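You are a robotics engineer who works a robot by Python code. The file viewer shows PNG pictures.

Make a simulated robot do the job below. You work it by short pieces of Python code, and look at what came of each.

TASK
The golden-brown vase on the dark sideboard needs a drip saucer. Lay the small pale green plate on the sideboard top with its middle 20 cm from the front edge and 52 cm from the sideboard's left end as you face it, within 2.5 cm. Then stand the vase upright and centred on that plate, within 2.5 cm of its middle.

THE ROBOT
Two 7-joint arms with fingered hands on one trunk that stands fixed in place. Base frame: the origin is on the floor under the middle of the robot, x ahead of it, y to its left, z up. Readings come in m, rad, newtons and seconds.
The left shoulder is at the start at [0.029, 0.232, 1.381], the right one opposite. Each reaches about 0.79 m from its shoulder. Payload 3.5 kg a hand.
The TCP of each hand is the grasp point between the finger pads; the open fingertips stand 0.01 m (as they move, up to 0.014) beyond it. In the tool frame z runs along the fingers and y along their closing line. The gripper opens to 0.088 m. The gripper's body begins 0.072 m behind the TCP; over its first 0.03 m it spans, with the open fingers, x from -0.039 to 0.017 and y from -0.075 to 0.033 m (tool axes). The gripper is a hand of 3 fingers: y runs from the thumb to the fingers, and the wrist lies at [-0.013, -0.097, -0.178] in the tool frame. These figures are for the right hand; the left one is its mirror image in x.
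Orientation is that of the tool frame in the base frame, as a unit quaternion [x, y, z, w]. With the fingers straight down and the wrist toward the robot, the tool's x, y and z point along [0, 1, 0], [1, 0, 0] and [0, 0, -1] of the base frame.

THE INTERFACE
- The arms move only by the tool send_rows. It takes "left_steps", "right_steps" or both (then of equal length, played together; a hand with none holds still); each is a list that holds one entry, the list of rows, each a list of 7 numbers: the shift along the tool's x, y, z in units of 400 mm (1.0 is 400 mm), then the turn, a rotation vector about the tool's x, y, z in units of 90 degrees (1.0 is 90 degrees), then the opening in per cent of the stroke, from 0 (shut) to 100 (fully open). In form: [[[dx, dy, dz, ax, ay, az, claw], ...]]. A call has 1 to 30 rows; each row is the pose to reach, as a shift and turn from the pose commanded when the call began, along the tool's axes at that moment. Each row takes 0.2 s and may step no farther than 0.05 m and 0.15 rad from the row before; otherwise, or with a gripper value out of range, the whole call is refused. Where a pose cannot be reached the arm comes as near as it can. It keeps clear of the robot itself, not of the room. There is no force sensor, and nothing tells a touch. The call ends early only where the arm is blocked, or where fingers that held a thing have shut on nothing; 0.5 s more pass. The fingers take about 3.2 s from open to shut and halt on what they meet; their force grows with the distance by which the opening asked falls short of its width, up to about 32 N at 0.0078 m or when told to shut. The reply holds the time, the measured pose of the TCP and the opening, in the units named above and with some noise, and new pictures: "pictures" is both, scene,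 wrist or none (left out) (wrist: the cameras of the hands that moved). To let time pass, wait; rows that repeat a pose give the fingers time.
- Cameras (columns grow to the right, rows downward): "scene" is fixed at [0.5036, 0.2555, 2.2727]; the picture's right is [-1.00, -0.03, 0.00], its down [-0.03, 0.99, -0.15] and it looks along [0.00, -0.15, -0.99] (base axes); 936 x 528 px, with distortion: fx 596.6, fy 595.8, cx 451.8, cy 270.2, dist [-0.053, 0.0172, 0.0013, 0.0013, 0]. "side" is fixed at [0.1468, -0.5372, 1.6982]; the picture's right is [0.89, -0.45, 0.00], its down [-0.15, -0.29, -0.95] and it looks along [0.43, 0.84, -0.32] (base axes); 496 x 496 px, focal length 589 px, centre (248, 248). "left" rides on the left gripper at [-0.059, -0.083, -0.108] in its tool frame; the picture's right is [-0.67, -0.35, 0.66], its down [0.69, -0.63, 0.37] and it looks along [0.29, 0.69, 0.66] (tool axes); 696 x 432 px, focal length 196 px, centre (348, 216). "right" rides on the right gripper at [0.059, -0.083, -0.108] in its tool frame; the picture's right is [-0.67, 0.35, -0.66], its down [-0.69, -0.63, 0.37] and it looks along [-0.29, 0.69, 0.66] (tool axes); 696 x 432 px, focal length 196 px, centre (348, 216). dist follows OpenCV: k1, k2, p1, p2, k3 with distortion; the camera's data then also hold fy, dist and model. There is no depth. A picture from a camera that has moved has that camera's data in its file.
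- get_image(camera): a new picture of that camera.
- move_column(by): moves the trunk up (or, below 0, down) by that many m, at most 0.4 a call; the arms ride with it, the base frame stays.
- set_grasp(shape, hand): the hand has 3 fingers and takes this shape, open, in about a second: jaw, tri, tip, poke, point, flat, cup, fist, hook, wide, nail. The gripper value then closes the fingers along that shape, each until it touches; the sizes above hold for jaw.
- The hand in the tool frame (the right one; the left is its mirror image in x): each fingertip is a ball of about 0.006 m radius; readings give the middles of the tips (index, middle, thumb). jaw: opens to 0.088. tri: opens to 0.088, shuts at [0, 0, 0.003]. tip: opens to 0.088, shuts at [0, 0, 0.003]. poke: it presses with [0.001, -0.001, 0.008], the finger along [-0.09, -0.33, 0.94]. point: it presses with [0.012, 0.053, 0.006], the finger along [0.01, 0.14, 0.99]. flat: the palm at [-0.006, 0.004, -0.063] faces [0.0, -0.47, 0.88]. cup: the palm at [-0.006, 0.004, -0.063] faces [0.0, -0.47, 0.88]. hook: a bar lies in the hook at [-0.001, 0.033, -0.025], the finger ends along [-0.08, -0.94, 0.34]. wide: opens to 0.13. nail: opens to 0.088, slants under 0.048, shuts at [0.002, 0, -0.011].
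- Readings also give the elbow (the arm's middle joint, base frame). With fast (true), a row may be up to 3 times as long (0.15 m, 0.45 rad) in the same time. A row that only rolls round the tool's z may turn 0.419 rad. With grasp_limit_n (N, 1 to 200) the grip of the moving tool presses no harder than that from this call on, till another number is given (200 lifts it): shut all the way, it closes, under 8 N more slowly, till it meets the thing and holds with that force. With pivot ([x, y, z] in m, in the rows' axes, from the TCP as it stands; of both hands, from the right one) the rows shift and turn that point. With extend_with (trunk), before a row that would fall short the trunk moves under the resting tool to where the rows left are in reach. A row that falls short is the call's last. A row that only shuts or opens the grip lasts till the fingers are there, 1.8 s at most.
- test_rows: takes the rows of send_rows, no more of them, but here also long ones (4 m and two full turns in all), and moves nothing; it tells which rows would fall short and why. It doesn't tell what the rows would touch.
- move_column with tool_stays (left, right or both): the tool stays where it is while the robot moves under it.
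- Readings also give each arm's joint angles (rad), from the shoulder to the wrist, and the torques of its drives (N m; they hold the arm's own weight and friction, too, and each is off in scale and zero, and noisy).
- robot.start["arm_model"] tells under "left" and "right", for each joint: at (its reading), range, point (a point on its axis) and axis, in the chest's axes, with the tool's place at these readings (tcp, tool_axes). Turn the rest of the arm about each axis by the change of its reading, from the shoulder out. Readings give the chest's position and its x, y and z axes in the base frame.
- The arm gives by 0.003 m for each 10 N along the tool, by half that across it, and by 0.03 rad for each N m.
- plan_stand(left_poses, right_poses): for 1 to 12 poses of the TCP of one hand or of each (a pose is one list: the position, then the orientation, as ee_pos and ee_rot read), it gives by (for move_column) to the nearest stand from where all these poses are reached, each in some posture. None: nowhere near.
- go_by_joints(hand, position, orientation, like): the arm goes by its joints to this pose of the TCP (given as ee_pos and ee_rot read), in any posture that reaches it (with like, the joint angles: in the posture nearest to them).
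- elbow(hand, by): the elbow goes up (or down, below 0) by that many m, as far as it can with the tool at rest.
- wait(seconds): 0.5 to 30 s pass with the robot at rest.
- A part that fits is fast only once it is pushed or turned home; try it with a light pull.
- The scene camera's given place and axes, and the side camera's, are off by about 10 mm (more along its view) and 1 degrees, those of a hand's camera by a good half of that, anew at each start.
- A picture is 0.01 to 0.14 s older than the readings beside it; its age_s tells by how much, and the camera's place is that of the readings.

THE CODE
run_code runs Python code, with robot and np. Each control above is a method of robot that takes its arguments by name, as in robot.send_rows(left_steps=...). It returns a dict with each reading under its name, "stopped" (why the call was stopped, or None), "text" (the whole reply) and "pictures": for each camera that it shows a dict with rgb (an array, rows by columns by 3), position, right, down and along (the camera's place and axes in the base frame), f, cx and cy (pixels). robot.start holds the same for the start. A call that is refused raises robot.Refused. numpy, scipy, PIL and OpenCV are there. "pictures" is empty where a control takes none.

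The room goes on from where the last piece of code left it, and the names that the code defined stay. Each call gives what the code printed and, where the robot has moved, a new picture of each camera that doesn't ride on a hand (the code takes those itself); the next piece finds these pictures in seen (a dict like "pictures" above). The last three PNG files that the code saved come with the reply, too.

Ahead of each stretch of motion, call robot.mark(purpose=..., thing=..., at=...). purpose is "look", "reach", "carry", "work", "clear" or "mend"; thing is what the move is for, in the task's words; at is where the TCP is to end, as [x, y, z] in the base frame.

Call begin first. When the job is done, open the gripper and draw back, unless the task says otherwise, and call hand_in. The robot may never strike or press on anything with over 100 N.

Request:
begin()

```text
The code runs in /workdir/runs/start0.
time: 0.0
left_ee_pos: [0.4538, 0.2323, 1.5447]
left_ee_rot: [0.707, 0.708, 0.001, 0.002]
left_opening: 0.0875
left_shape: jaw
left_fingertips: [[-0.0044, 0.0491, 0.0025], [0.0083, 0.0495, 0.0032], [0.0009, -0.0491, 0.0013]]
left_joint angles: [1.981, 1.196, -0.997, 1.485, 2.386, -2.251, 1.56]
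left_joint torques: [12.54, 0.82, 6.5, -2.14, -0.25, -0.03, -0.02]
left_elbow: [0.2135, 0.4172, 1.5356]
right_ee_pos: [0.2673, -0.085, 1.6216]
right_ee_rot: [0.707, 0.707, 0.0, -0.001]
right_opening: 0.0873
right_shape: jaw
right_fingertips: [[0.0052, 0.0491, 0.0023], [-0.0094, 0.0496, 0.0035], [0.0005, -0.0501, 0.001]]
right_joint angles: [2.667, 1.042, -1.358, 1.567, -1.962, 2.363, -2.84]
right_joint torques: [4.63, 0.44, 2.96, -2.31, -0.39, -0.35, 0.07]
right_elbow: [0.1254, -0.3391, 1.6475]
trunk travel left (down, up): [-0.427, 0.028]
chest position: [-0.0264, 0.0009, 1.353]
chest axes: [[1.0, 0.0, -0.0041], [0.0, 1.0, -0.0005], [0.0041, 0.0005, 1.0]]
at 0 s; pictures: scene, side
```

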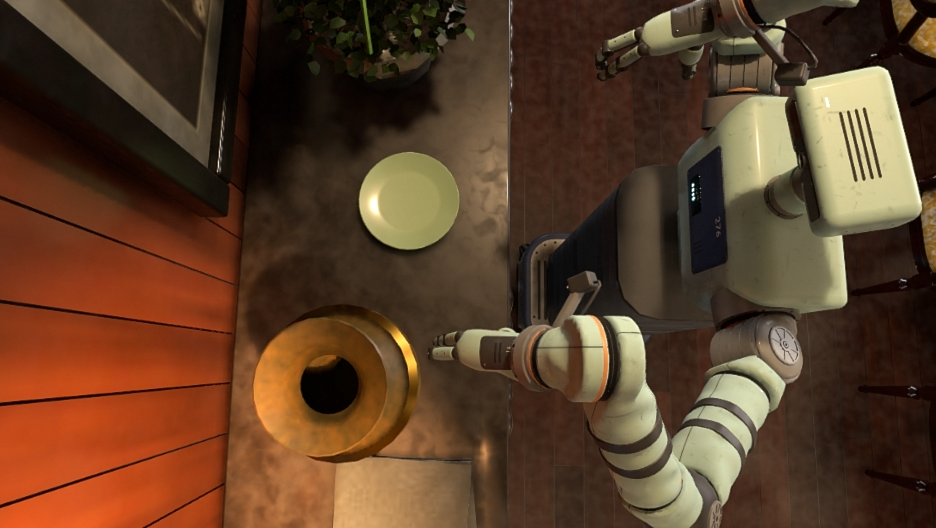

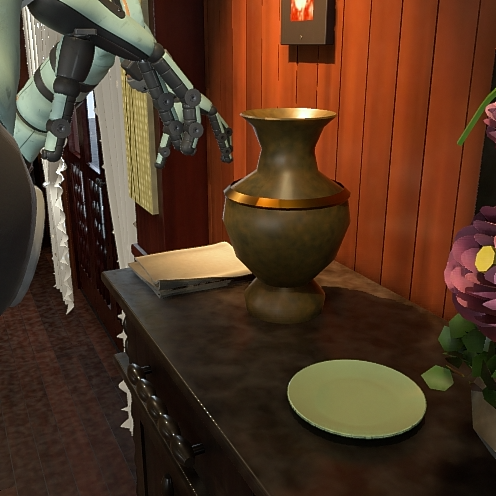

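```python
import numpy as np, cv2
from PIL import Image
print(robot.start.keys())
for k,v in robot.start.items():
    if k not in('pictures',): print(k, v)
P={}
for c in ['scene','side','left','right']:
    r=robot.get_image(camera=c)
    P[c]=r['pictures'][c]
    print(c,{k:v for k,v in P[c].items() if k!='rgb'})
Image.fromarray(P['left']['rgb']).resize((1392,864),Image.LANCZOS).save('l.png')
Image.fromarray(P['right']['rgb']).resize((1392,864),Image.LANCZOS).save('r.png')
Image.fromarray(P['side']['rgb']).resize((1488,1488),Image.LANCZOS).save('s.png')
```

```text
dict_keys(['stopped', 'text', 'time', 'left_ee_pos', 'left_ee_rot', 'left_opening', 'left_shape', 'left_fingertips', 'left_joint angles', 'left_joint torques', 'left_elbow', 'right_ee_pos', 'right_ee_rot', 'right_opening', 'right_shape', 'right_fingertips', 'right_joint angles', 'right_joint torques', 'right_elbow', 'trunk travel left (down, up)', 'chest position', 'chest axes', 'pictures', 'arm_model'])
stopped None
text time: 0.0
left_ee_pos: [0.4538, 0.2323, 1.5447]
left_ee_rot: [0.707, 0.708, 0.001, 0.002]
left_opening: 0.0875
left_shape: jaw
left_fingertips: [[-0.0044, 0.0491, 0.0025], [0.0083, 0.0495, 0.0032], [0.0009, -0.0491, 0.0013]]
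left_joint angles: [1.981, 1.196, -0.997, 1.485, 2.386, -2.251, 1.56]
left_joint torques: [12.54, 0.82, 6.5, -2.14, -0.25, -0.03, -0.02]
left_elbow: [0.2135, 0.4172, 1.5356]
right_ee_pos: [0.2673, -0.085, 1.6216]
right_ee_rot: [0.707, 0.707, 0.0, -0.001]
right_opening: 0.0873
right_shape: jaw
right_fingertips: [[0.0052, 0.0491, 0.0023], [-0.0094, 0.0496, 0.0035], [0.0005, -0.0501, 0.001]]
right_joint angles: [2.667, 1.042, -1.358, 1.567, -1.962, 2.363, -2.84]
right_joint torques: [4.63, 0.44, 2.96, -2.31, -0.39, -0.35, 0.07]
right_elbow: [0.1254, -0.3391, 1.6475]
trunk travel left (down, up): [-0.427, 0.028]
chest position: [-0.0264, 0.0009, 1.353]
chest axes: [[1.0, 0.0, -0.0041], [0.0, 1.0, -0.0005], [0.0041, 0.0005, 1.0]]
time 0.0
left_ee_pos [0.4538, 0.2323, 1.5447]
left_ee_rot [0.707, 0.708, 0.001, 0.002]
left_opening 0.0875
left_shape jaw
left_fingertips [[-0.0044, 0.0491, 0.0025], [0.0083, 0.0495, 0.0032], [0.0009, -0.0491, 0.0013]]
left_joint angles [1.981, 1.196, -0.997, 1.485, 2.386, -2.251, 1.56]
left_joint torques [12.54, 0.82, 6.5, -2.14, -0.25, -0.03, -0.02]
left_elbow [0.2135, 0.4172, 1.5356]
right_ee_pos [0.2673, -0.085, 1.6216]
right_ee_rot [0.707, 0.707, 0.0, -0.001]
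right_opening 0.0873
right_shape jaw
right_fingertips [[0.0052, 0.0491, 0.0023], [-0.0094, 0.0496, 0.0035], [0.0005, -0.0501, 0.001]]
right_joint angles [2.667, 1.042, -1.358, 1.567, -1.962, 2.363, -2.84]
right_joint torques [4.63, 0.44, 2.96, -2.31, -0.39, -0.35, 0.07]
right_elbow [0.1254, -0.3391, 1.6475]
trunk travel left (down, up) [-0.427, 0.028]
chest position [-0.0264, 0.0009, 1.353]
chest axes [[1.0, 0.0, -0.0041], [0.0, 1.0, -0.0005], [0.0041, 0.0005, 1.0]]
arm_model {'left': {'at': [1.9813, 1.19573, -0.99728, 1.48545, 2.38587, -2.25078, 1.5605], 'range': [[-1.15192, 2.96706], [-0.40143, 2.56563], [-2.56563, 2.56563], [0.03491, 2.51327], [-2.86234, 2.86234], [-2.86234, 2.86234], [-3.00197, 3.00197]], 'point': [[0.0381, 0.1723, 0.0013], [0.0563, 0.2315, 0.0279], [0.108, 0.2922, 0.0704], [0.2398, 0.4128, 0.186], [0.2948, 0.373, 0.2538], [0.3786, 0.2435, 0.372], [0.412, 0.2435, 0.3283]], 'axis': [[0.0004, -0.9552, -0.296], [-0.4003, -0.2714, 0.8753], [-0.5724, -0.6719, -0.4701], [0.7245, -0.1459, -0.6736], [-0.4314, 0.6662, -0.6083], [-0.9916, -0.0092, -0.1291], [-0.6078, -0.0007, 0.7941]], 'slides': [False, False, False, False, False, False, False], 'tcp': [0.4768, 0.2309, 0.1949], 'tool_axes': [[-0.0004, 1.0, 0.0006], [1.0, 0.0004, 0.0075], [0.0075, 0.0006, -1.0]]}, 'right': {'at': [2.66739, 1.04283, -1.35874, 1.56731, -1.96123, 2.36283, -2.83983], 'range': [[-1.15192, 2.96706], [-0.40143, 2.56563], [-2.56563, 2.56563], [0.03491, 2.51327], [-2.86234, 2.86234], [-2.86234, 2.86234], [-3.00197, 3.00197]], 'point': [[0.0381, -0.1737, 0.0011], [0.0471, -0.23, 0.037], [0.0774, -0.2709, 0.1117], [0.1514, -0.3406, 0.2986], [0.1716, -0.2725, 0.3631], [0.194, -0.0998, 0.4494], [0.2272, -0.0998, 0.4057]], 'axis': [[-0.0004, -0.9555, 0.295], [0.8903, -0.1347, -0.435], [0.3352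, -0.4529, 0.8262], [-0.9352, -0.0538, 0.3499], [0.1152, 0.8884, 0.4444], [0.0978, 0.8272, -0.5534], [0.6053, 0.0006, -0.796]], 'slides': [False, False, False, False, False, False, False], 'tcp': [0.2916, -0.087, 0.272], 'tool_axes': [[-0.0001, 1.0, 0.0007], [1.0, 0.0001, 0.0044], [0.0044, 0.0007, -1.0]]}}
scene {'position': array([0.5036, 0.2555, 2.2727]), 'right': array([-0.9996, -0.0277,  0.    ]), 'down': array([-0.0274,  0.988 , -0.1519]), 'along': array([ 0.0042, -0.1518, -0.9884]), 'f': 596.6, 'cx': 451.8, 'cy': 270.2, 'fy': 595.8, 'dist': array([-0.053 ,  0.0172,  0.0013,  0.0013,  0.    ]), 'model': 'radial', 'age_s': 0.08}
side {'position': array([ 0.1468, -0.5372,  1.6982]), 'right': array([ 0.8907, -0.4545,  0.    ]), 'down': array([-0.1461, -0.2863, -0.947 ]), 'along': array([ 0.4304,  0.8435, -0.3214]), 'f': 588.6, 'cx': 248.0, 'cy': 248.0, 'age_s': 0.083}
left {'position': array([0.3687, 0.1728, 1.6532]), 'right': array([-0.3473, -0.6707, -0.6555]), 'down': array([-0.6298,  0.6846, -0.3668]), 'along': array([ 0.6948,  0.2854, -0.6602]), 'f': 195.5, 'cx': 348.0, 'cy': 216.0, 'age_s': 0.018}
right {'position': array([ 0.1851, -0.0274,  1.7287]), 'right': array([ 0.3498, -0.6702,  0.6546]), 'down': array([-0.6298, -0.6855, -0.3654]), 'along': array([ 0.6935, -0.2845, -0.6619]), 'f': 195.5, 'cx': 348.0, 'cy': 216.0, 'age_s': 0.028}
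at 0 s; pictures: l.png, r.png, s.png
```

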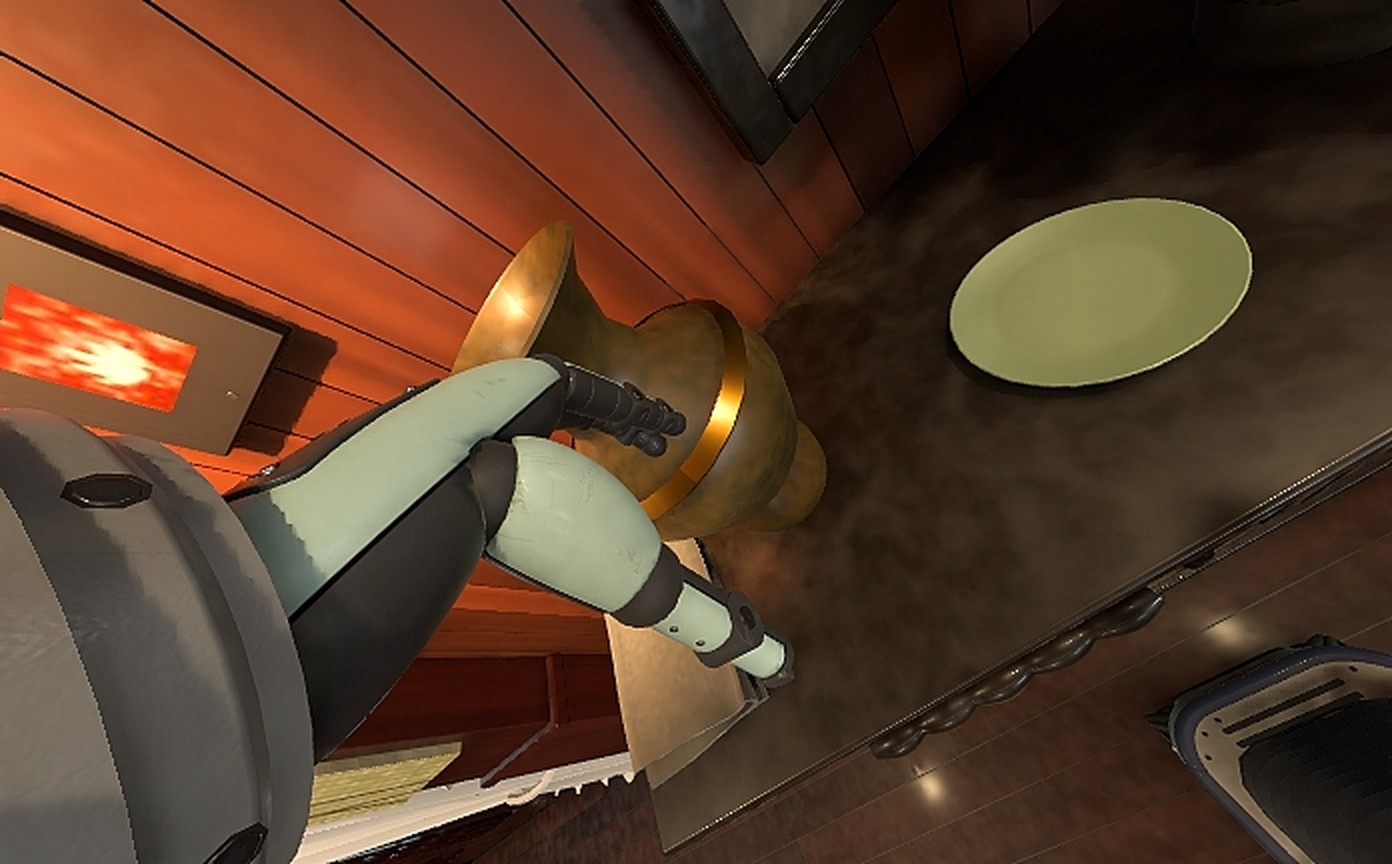

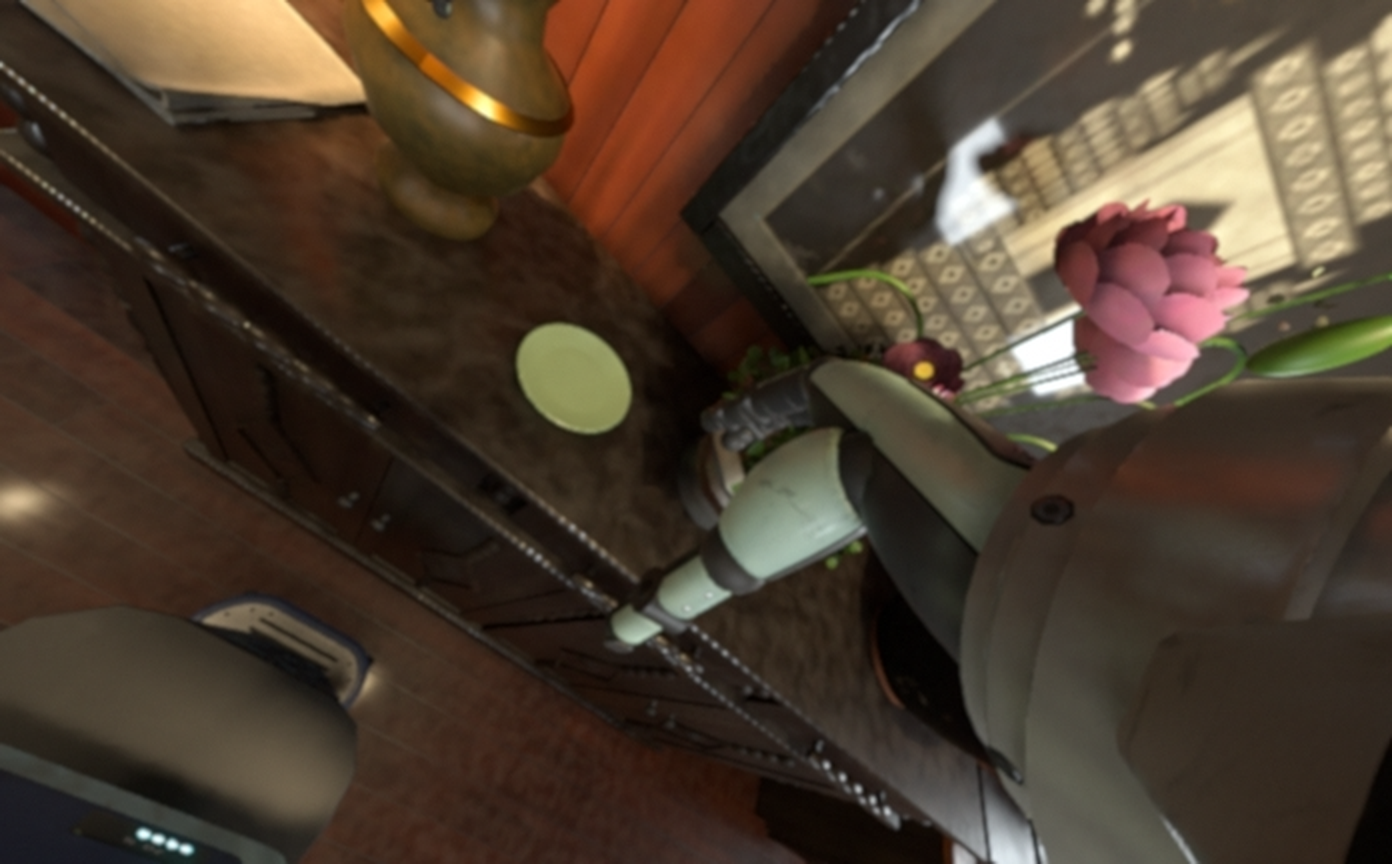

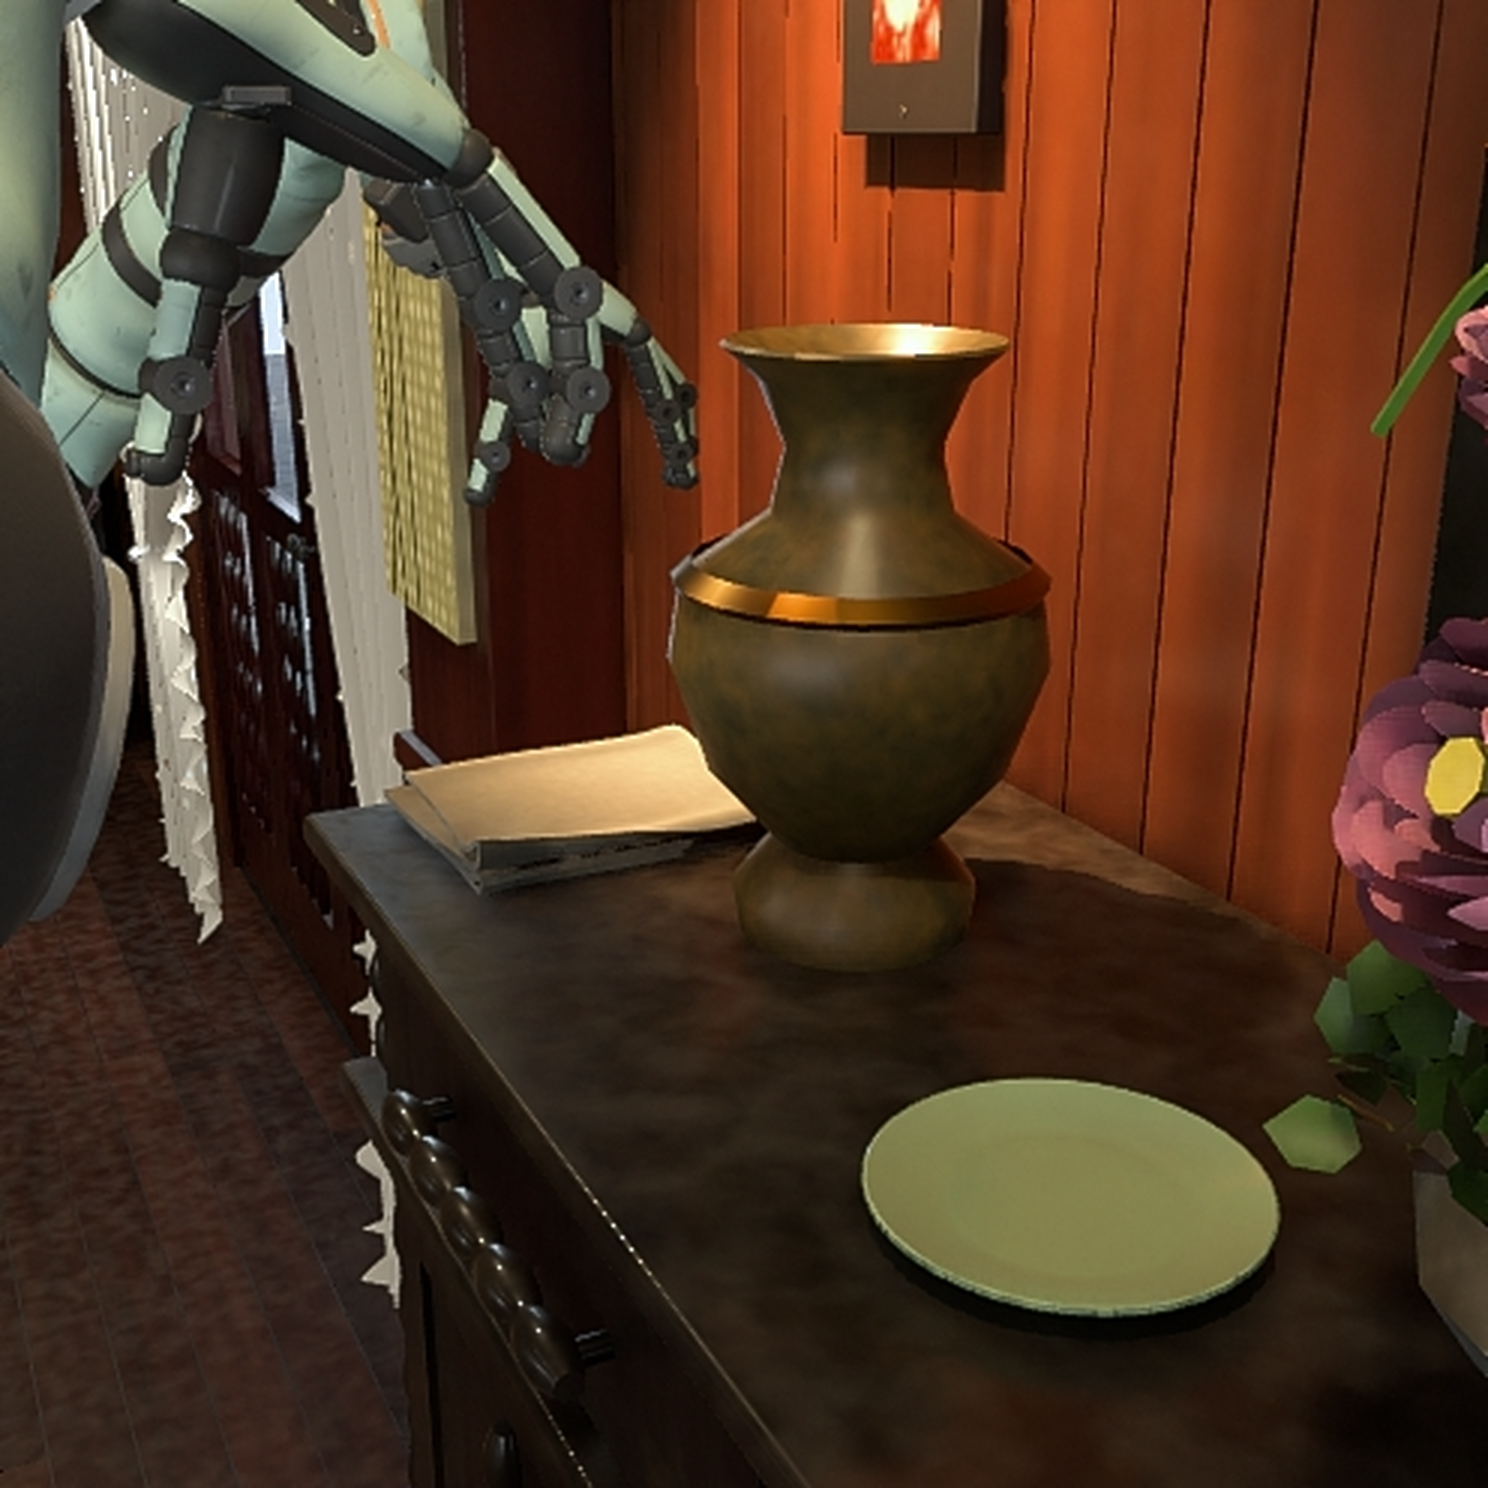

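```python
from scipy.spatial.transform import Rotation as Ro
from scipy.optimize import least_squares
def camR(c): return np.stack([c['right'],c['down'],c['along']],1)
def ray(c,u,v):
    fy=c.get('fy',c['f'])
    if 'dist' in c:
        K=np.array([[c['f'],0,c['cx']],[0,fy,c['cy']],[0,0,1]])
        x,y=cv2.undistortPoints(np.array([[[u,v]]],float),K,np.array(c['dist']))[0,0]
    else: x=(u-c['cx'])/c['f']; y=(v-c['cy'])/fy
    d=camR(c)@np.array([x,y,1.]); return np.array(c['position']),d/np.linalg.norm(d)
def proj(c,X):
    X=np.atleast_2d(X); q=(X-c['position'])@camR(c)
    x=q[:,0]/q[:,2]; y=q[:,1]/q[:,2]
    if 'dist' in c:
        k1,k2,p1,p2,k3=c['dist']; r2=x*x+y*y; s=1+k1*r2+k2*r2**2+k3*r2**3
        x,y=x*s+2*p1*x*y+p2*(r2+2*x*x), y*s+p1*(r2+2*y*y)+2*p2*x*y
    return np.stack([c['cx']+c['f']*x,c['cy']+c.get('fy',c['f'])*y],1)
def onz(c,u,v,z):
    o,d=ray(c,u,v); return o+d*(z-o[2])/d[2]
def tri(obs):
    A=np.zeros((3,3));b=np.zeros(3)
    for c,u,v in obs:
        o,d=ray(c,u,v);M=np.eye(3)-np.outer(d,d);A+=M;b+=M@o
    X=np.linalg.solve(A,b)
    return X,[np.round(proj(c,X)[0]-[u,v],1) for c,u,v in obs]
def crop(c,box,s,name,gamma=1.0,grid=20):
    im=c['rgb'] if isinstance(c,dict) else c
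    x0,y0,x1,y1=box
    a=(255*(im[y0:y1,x0:x1]/255.)**gamma).astype(np.uint8)
    a=cv2.resize(a,None,fx=s,fy=s,interpolation=cv2.INTER_CUBIC)
    a=np.ascontiguousarray(a)
    if grid:
        for x in range((x0//grid+1)*grid,x1,grid):
            X=int((x-x0+.5)*s); cv2.line(a,(X,0),(X,8),(0,255,255),1); cv2.putText(a,str(x),(X-12,20),0,.4,(0,255,255),1)
            for y in range((y0//grid+1)*grid,y1,grid): cv2.circle(a,(X,int((y-y0+.5)*s)),1,(0,255,255),-1)
        for y in range((y0//grid+1)*grid,y1,grid):
            Y=int((y-y0+.5)*s); cv2.line(a,(0,Y),(8,Y),(0,255,255),1); cv2.putText(a,str(y),(10,Y+4),0,.4,(0,255,255),1)
    Image.fromarray(a).save(name)
    return a
# average several frames for lower noise
def avg(cam,n=6):
    L=[robot.get_image(camera=cam)['pictures'][cam] for _ in range(n)]
    c=dict(L[-1]); c['rgb']=np.mean([l['rgb'] for l in L],0).round().astype(np.uint8)
    for k in ['position','right','down','along']: c[k]=np.mean([l[k] for l in L],0)
    return c
P0={c:avg(c) for c in ['scene','side','left','right']}
crop(P0['scene'],(200,0,620,528),3,'a.png',0.6)
print(tri([(P0['scene'],409,200),(P0['side'],356.5,398),(P0['left'],550,146),(P0['right'],287,189)]))
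print(tri([(P0['side'],102,272),(P0['left'],333,426)]))
```

```text
(array([ 0.56534654, -0.02276364,  1.27167539]), [array([11.6, -1.6]), array([0.4, 3.2]), array([-18.1,   0.8]), array([2.4, 0.8])])
(array([0.38634949, 0.57793815, 1.27346409]), [array([-0.4, -0.1]), array([ 0.1, -0.6])])
at 0 s; pictures: a.png
```

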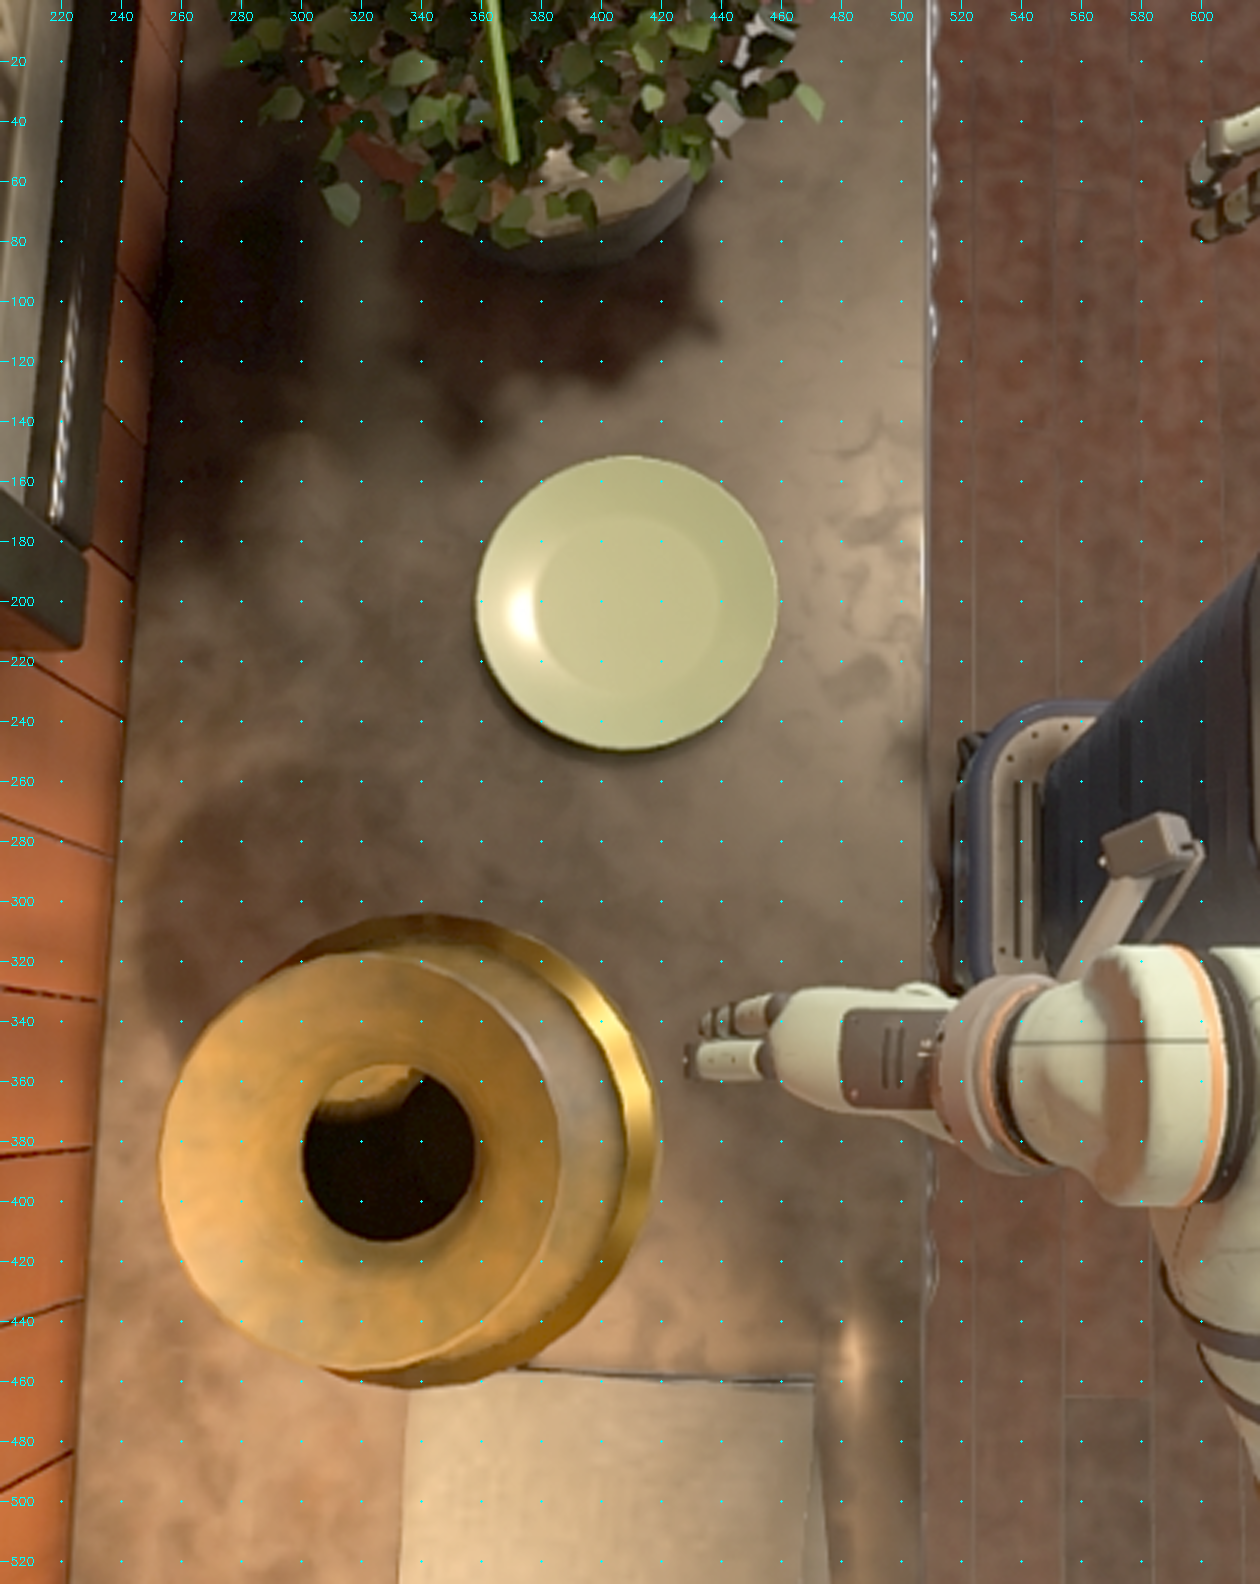

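```python
st=robot.start
def tips(r,h):
    R=Ro.from_quat(r[h+'_ee_rot']).as_matrix(); return np.array(r[h+'_ee_pos'])+np.array(r[h+'_fingertips'])@R.T
for h in ['left','right']:
    for c in ['scene','side',h]:
        print(h,c,proj(P0[c],tips(st,h)).round(1).tolist())
crop(P0['side'],(20,90,260,330),6,'a.png',0.6,10)
crop(P0['scene'],(400,0,720,400),4,'b.png',0.7,10)
crop(P0['left'],(270,180,470,432),6,'c.png',0.6,10)
```

```text
left scene [[453.0, 338.9], [452.4, 349.4], [533.7, 345.4]]
left side [[226.8, 162.3], [223.4, 161.4], [160.6, 167.1]]
left left [[336.2, 209.4], [327.9, 218.7], [380.6, 316.4]]
right scene [[618.7, 77.9], [617.7, 67.0], [702.4, 76.7]]
right side [[178.9, 149.6], [186.0, 153.7], [55.4, 158.5]]
right right [[358.3, 208.6], [367.7, 219.6], [310.3, 319.8]]
at 0 s; pictures: a.png, b.png, c.png
```

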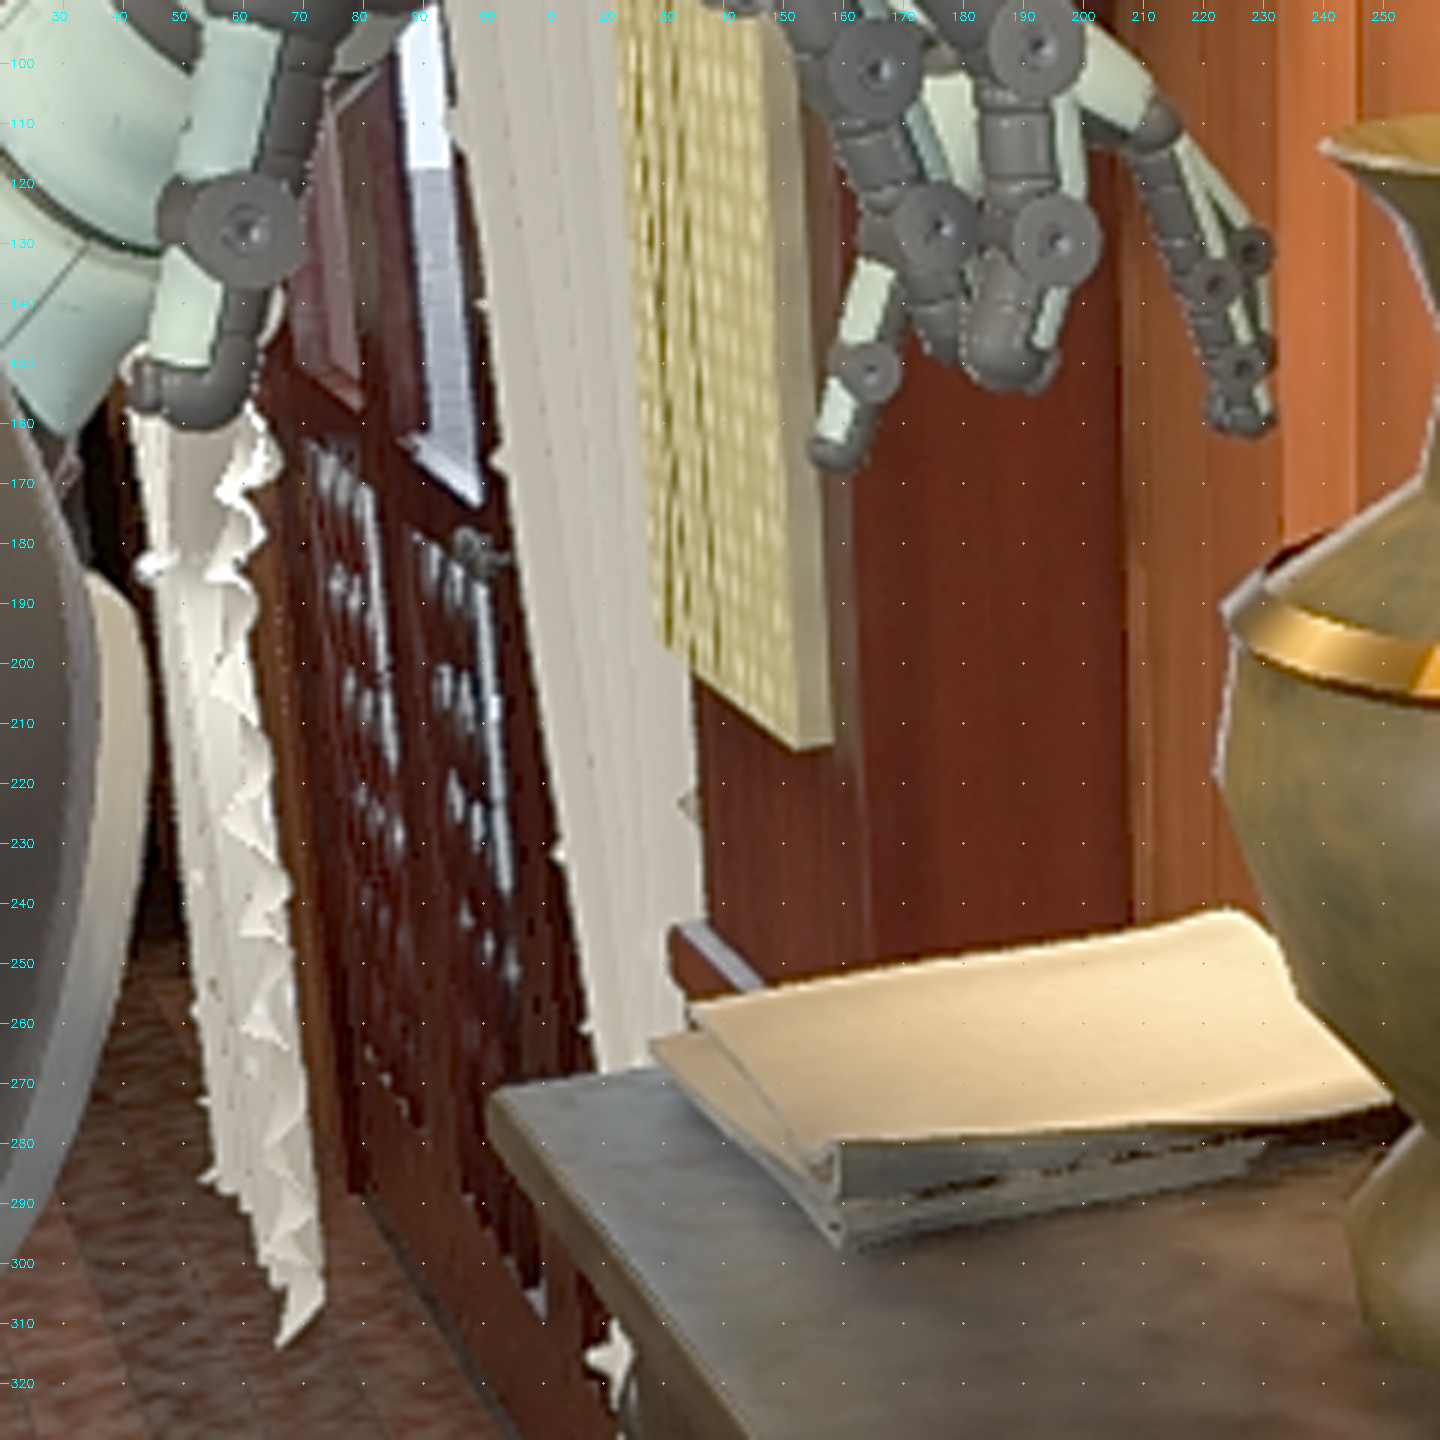

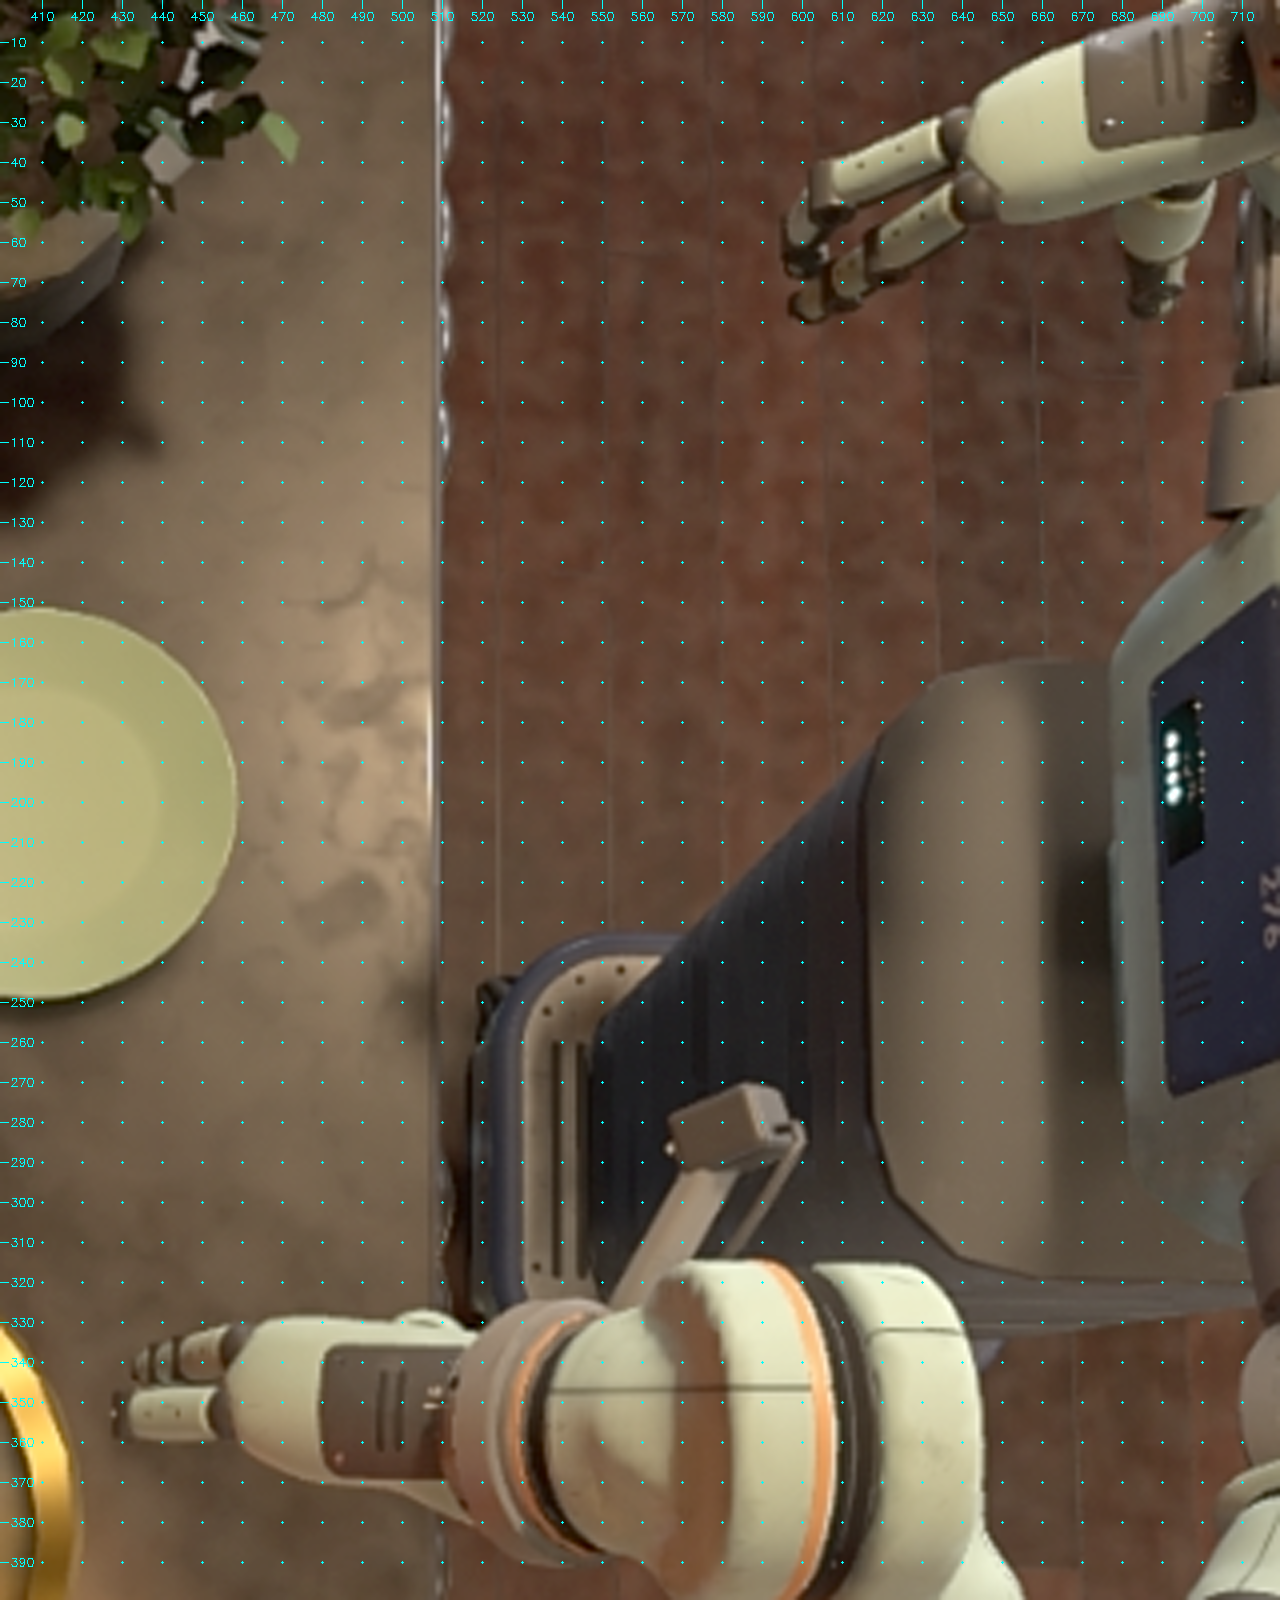

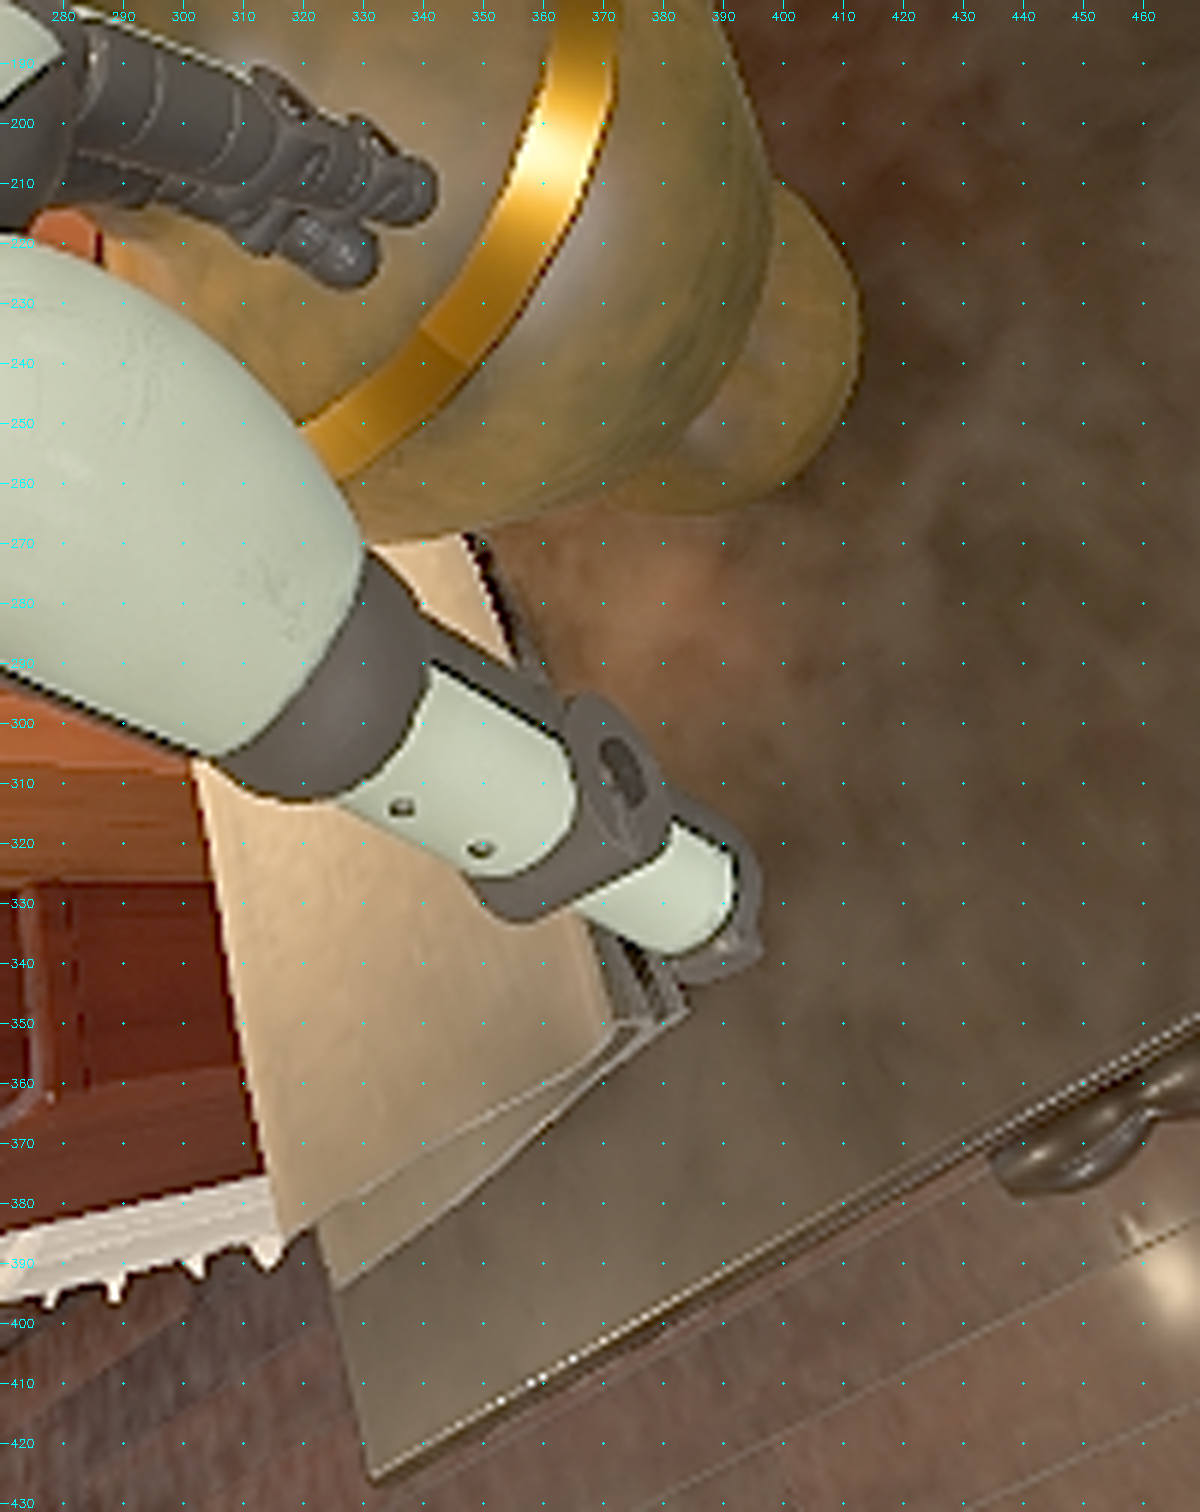

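```python
crop(P0['left'],(0,0,696,432),2,'a.png',0.55,20)
crop(P0['right'],(0,0,464,432),3,'b.png',0.55,20)
crop(P0['side'],(0,0,496,496),3,'c.png',0.55,20)
```

```text
at 0 s; pictures: a.png, b.png, c.png
```

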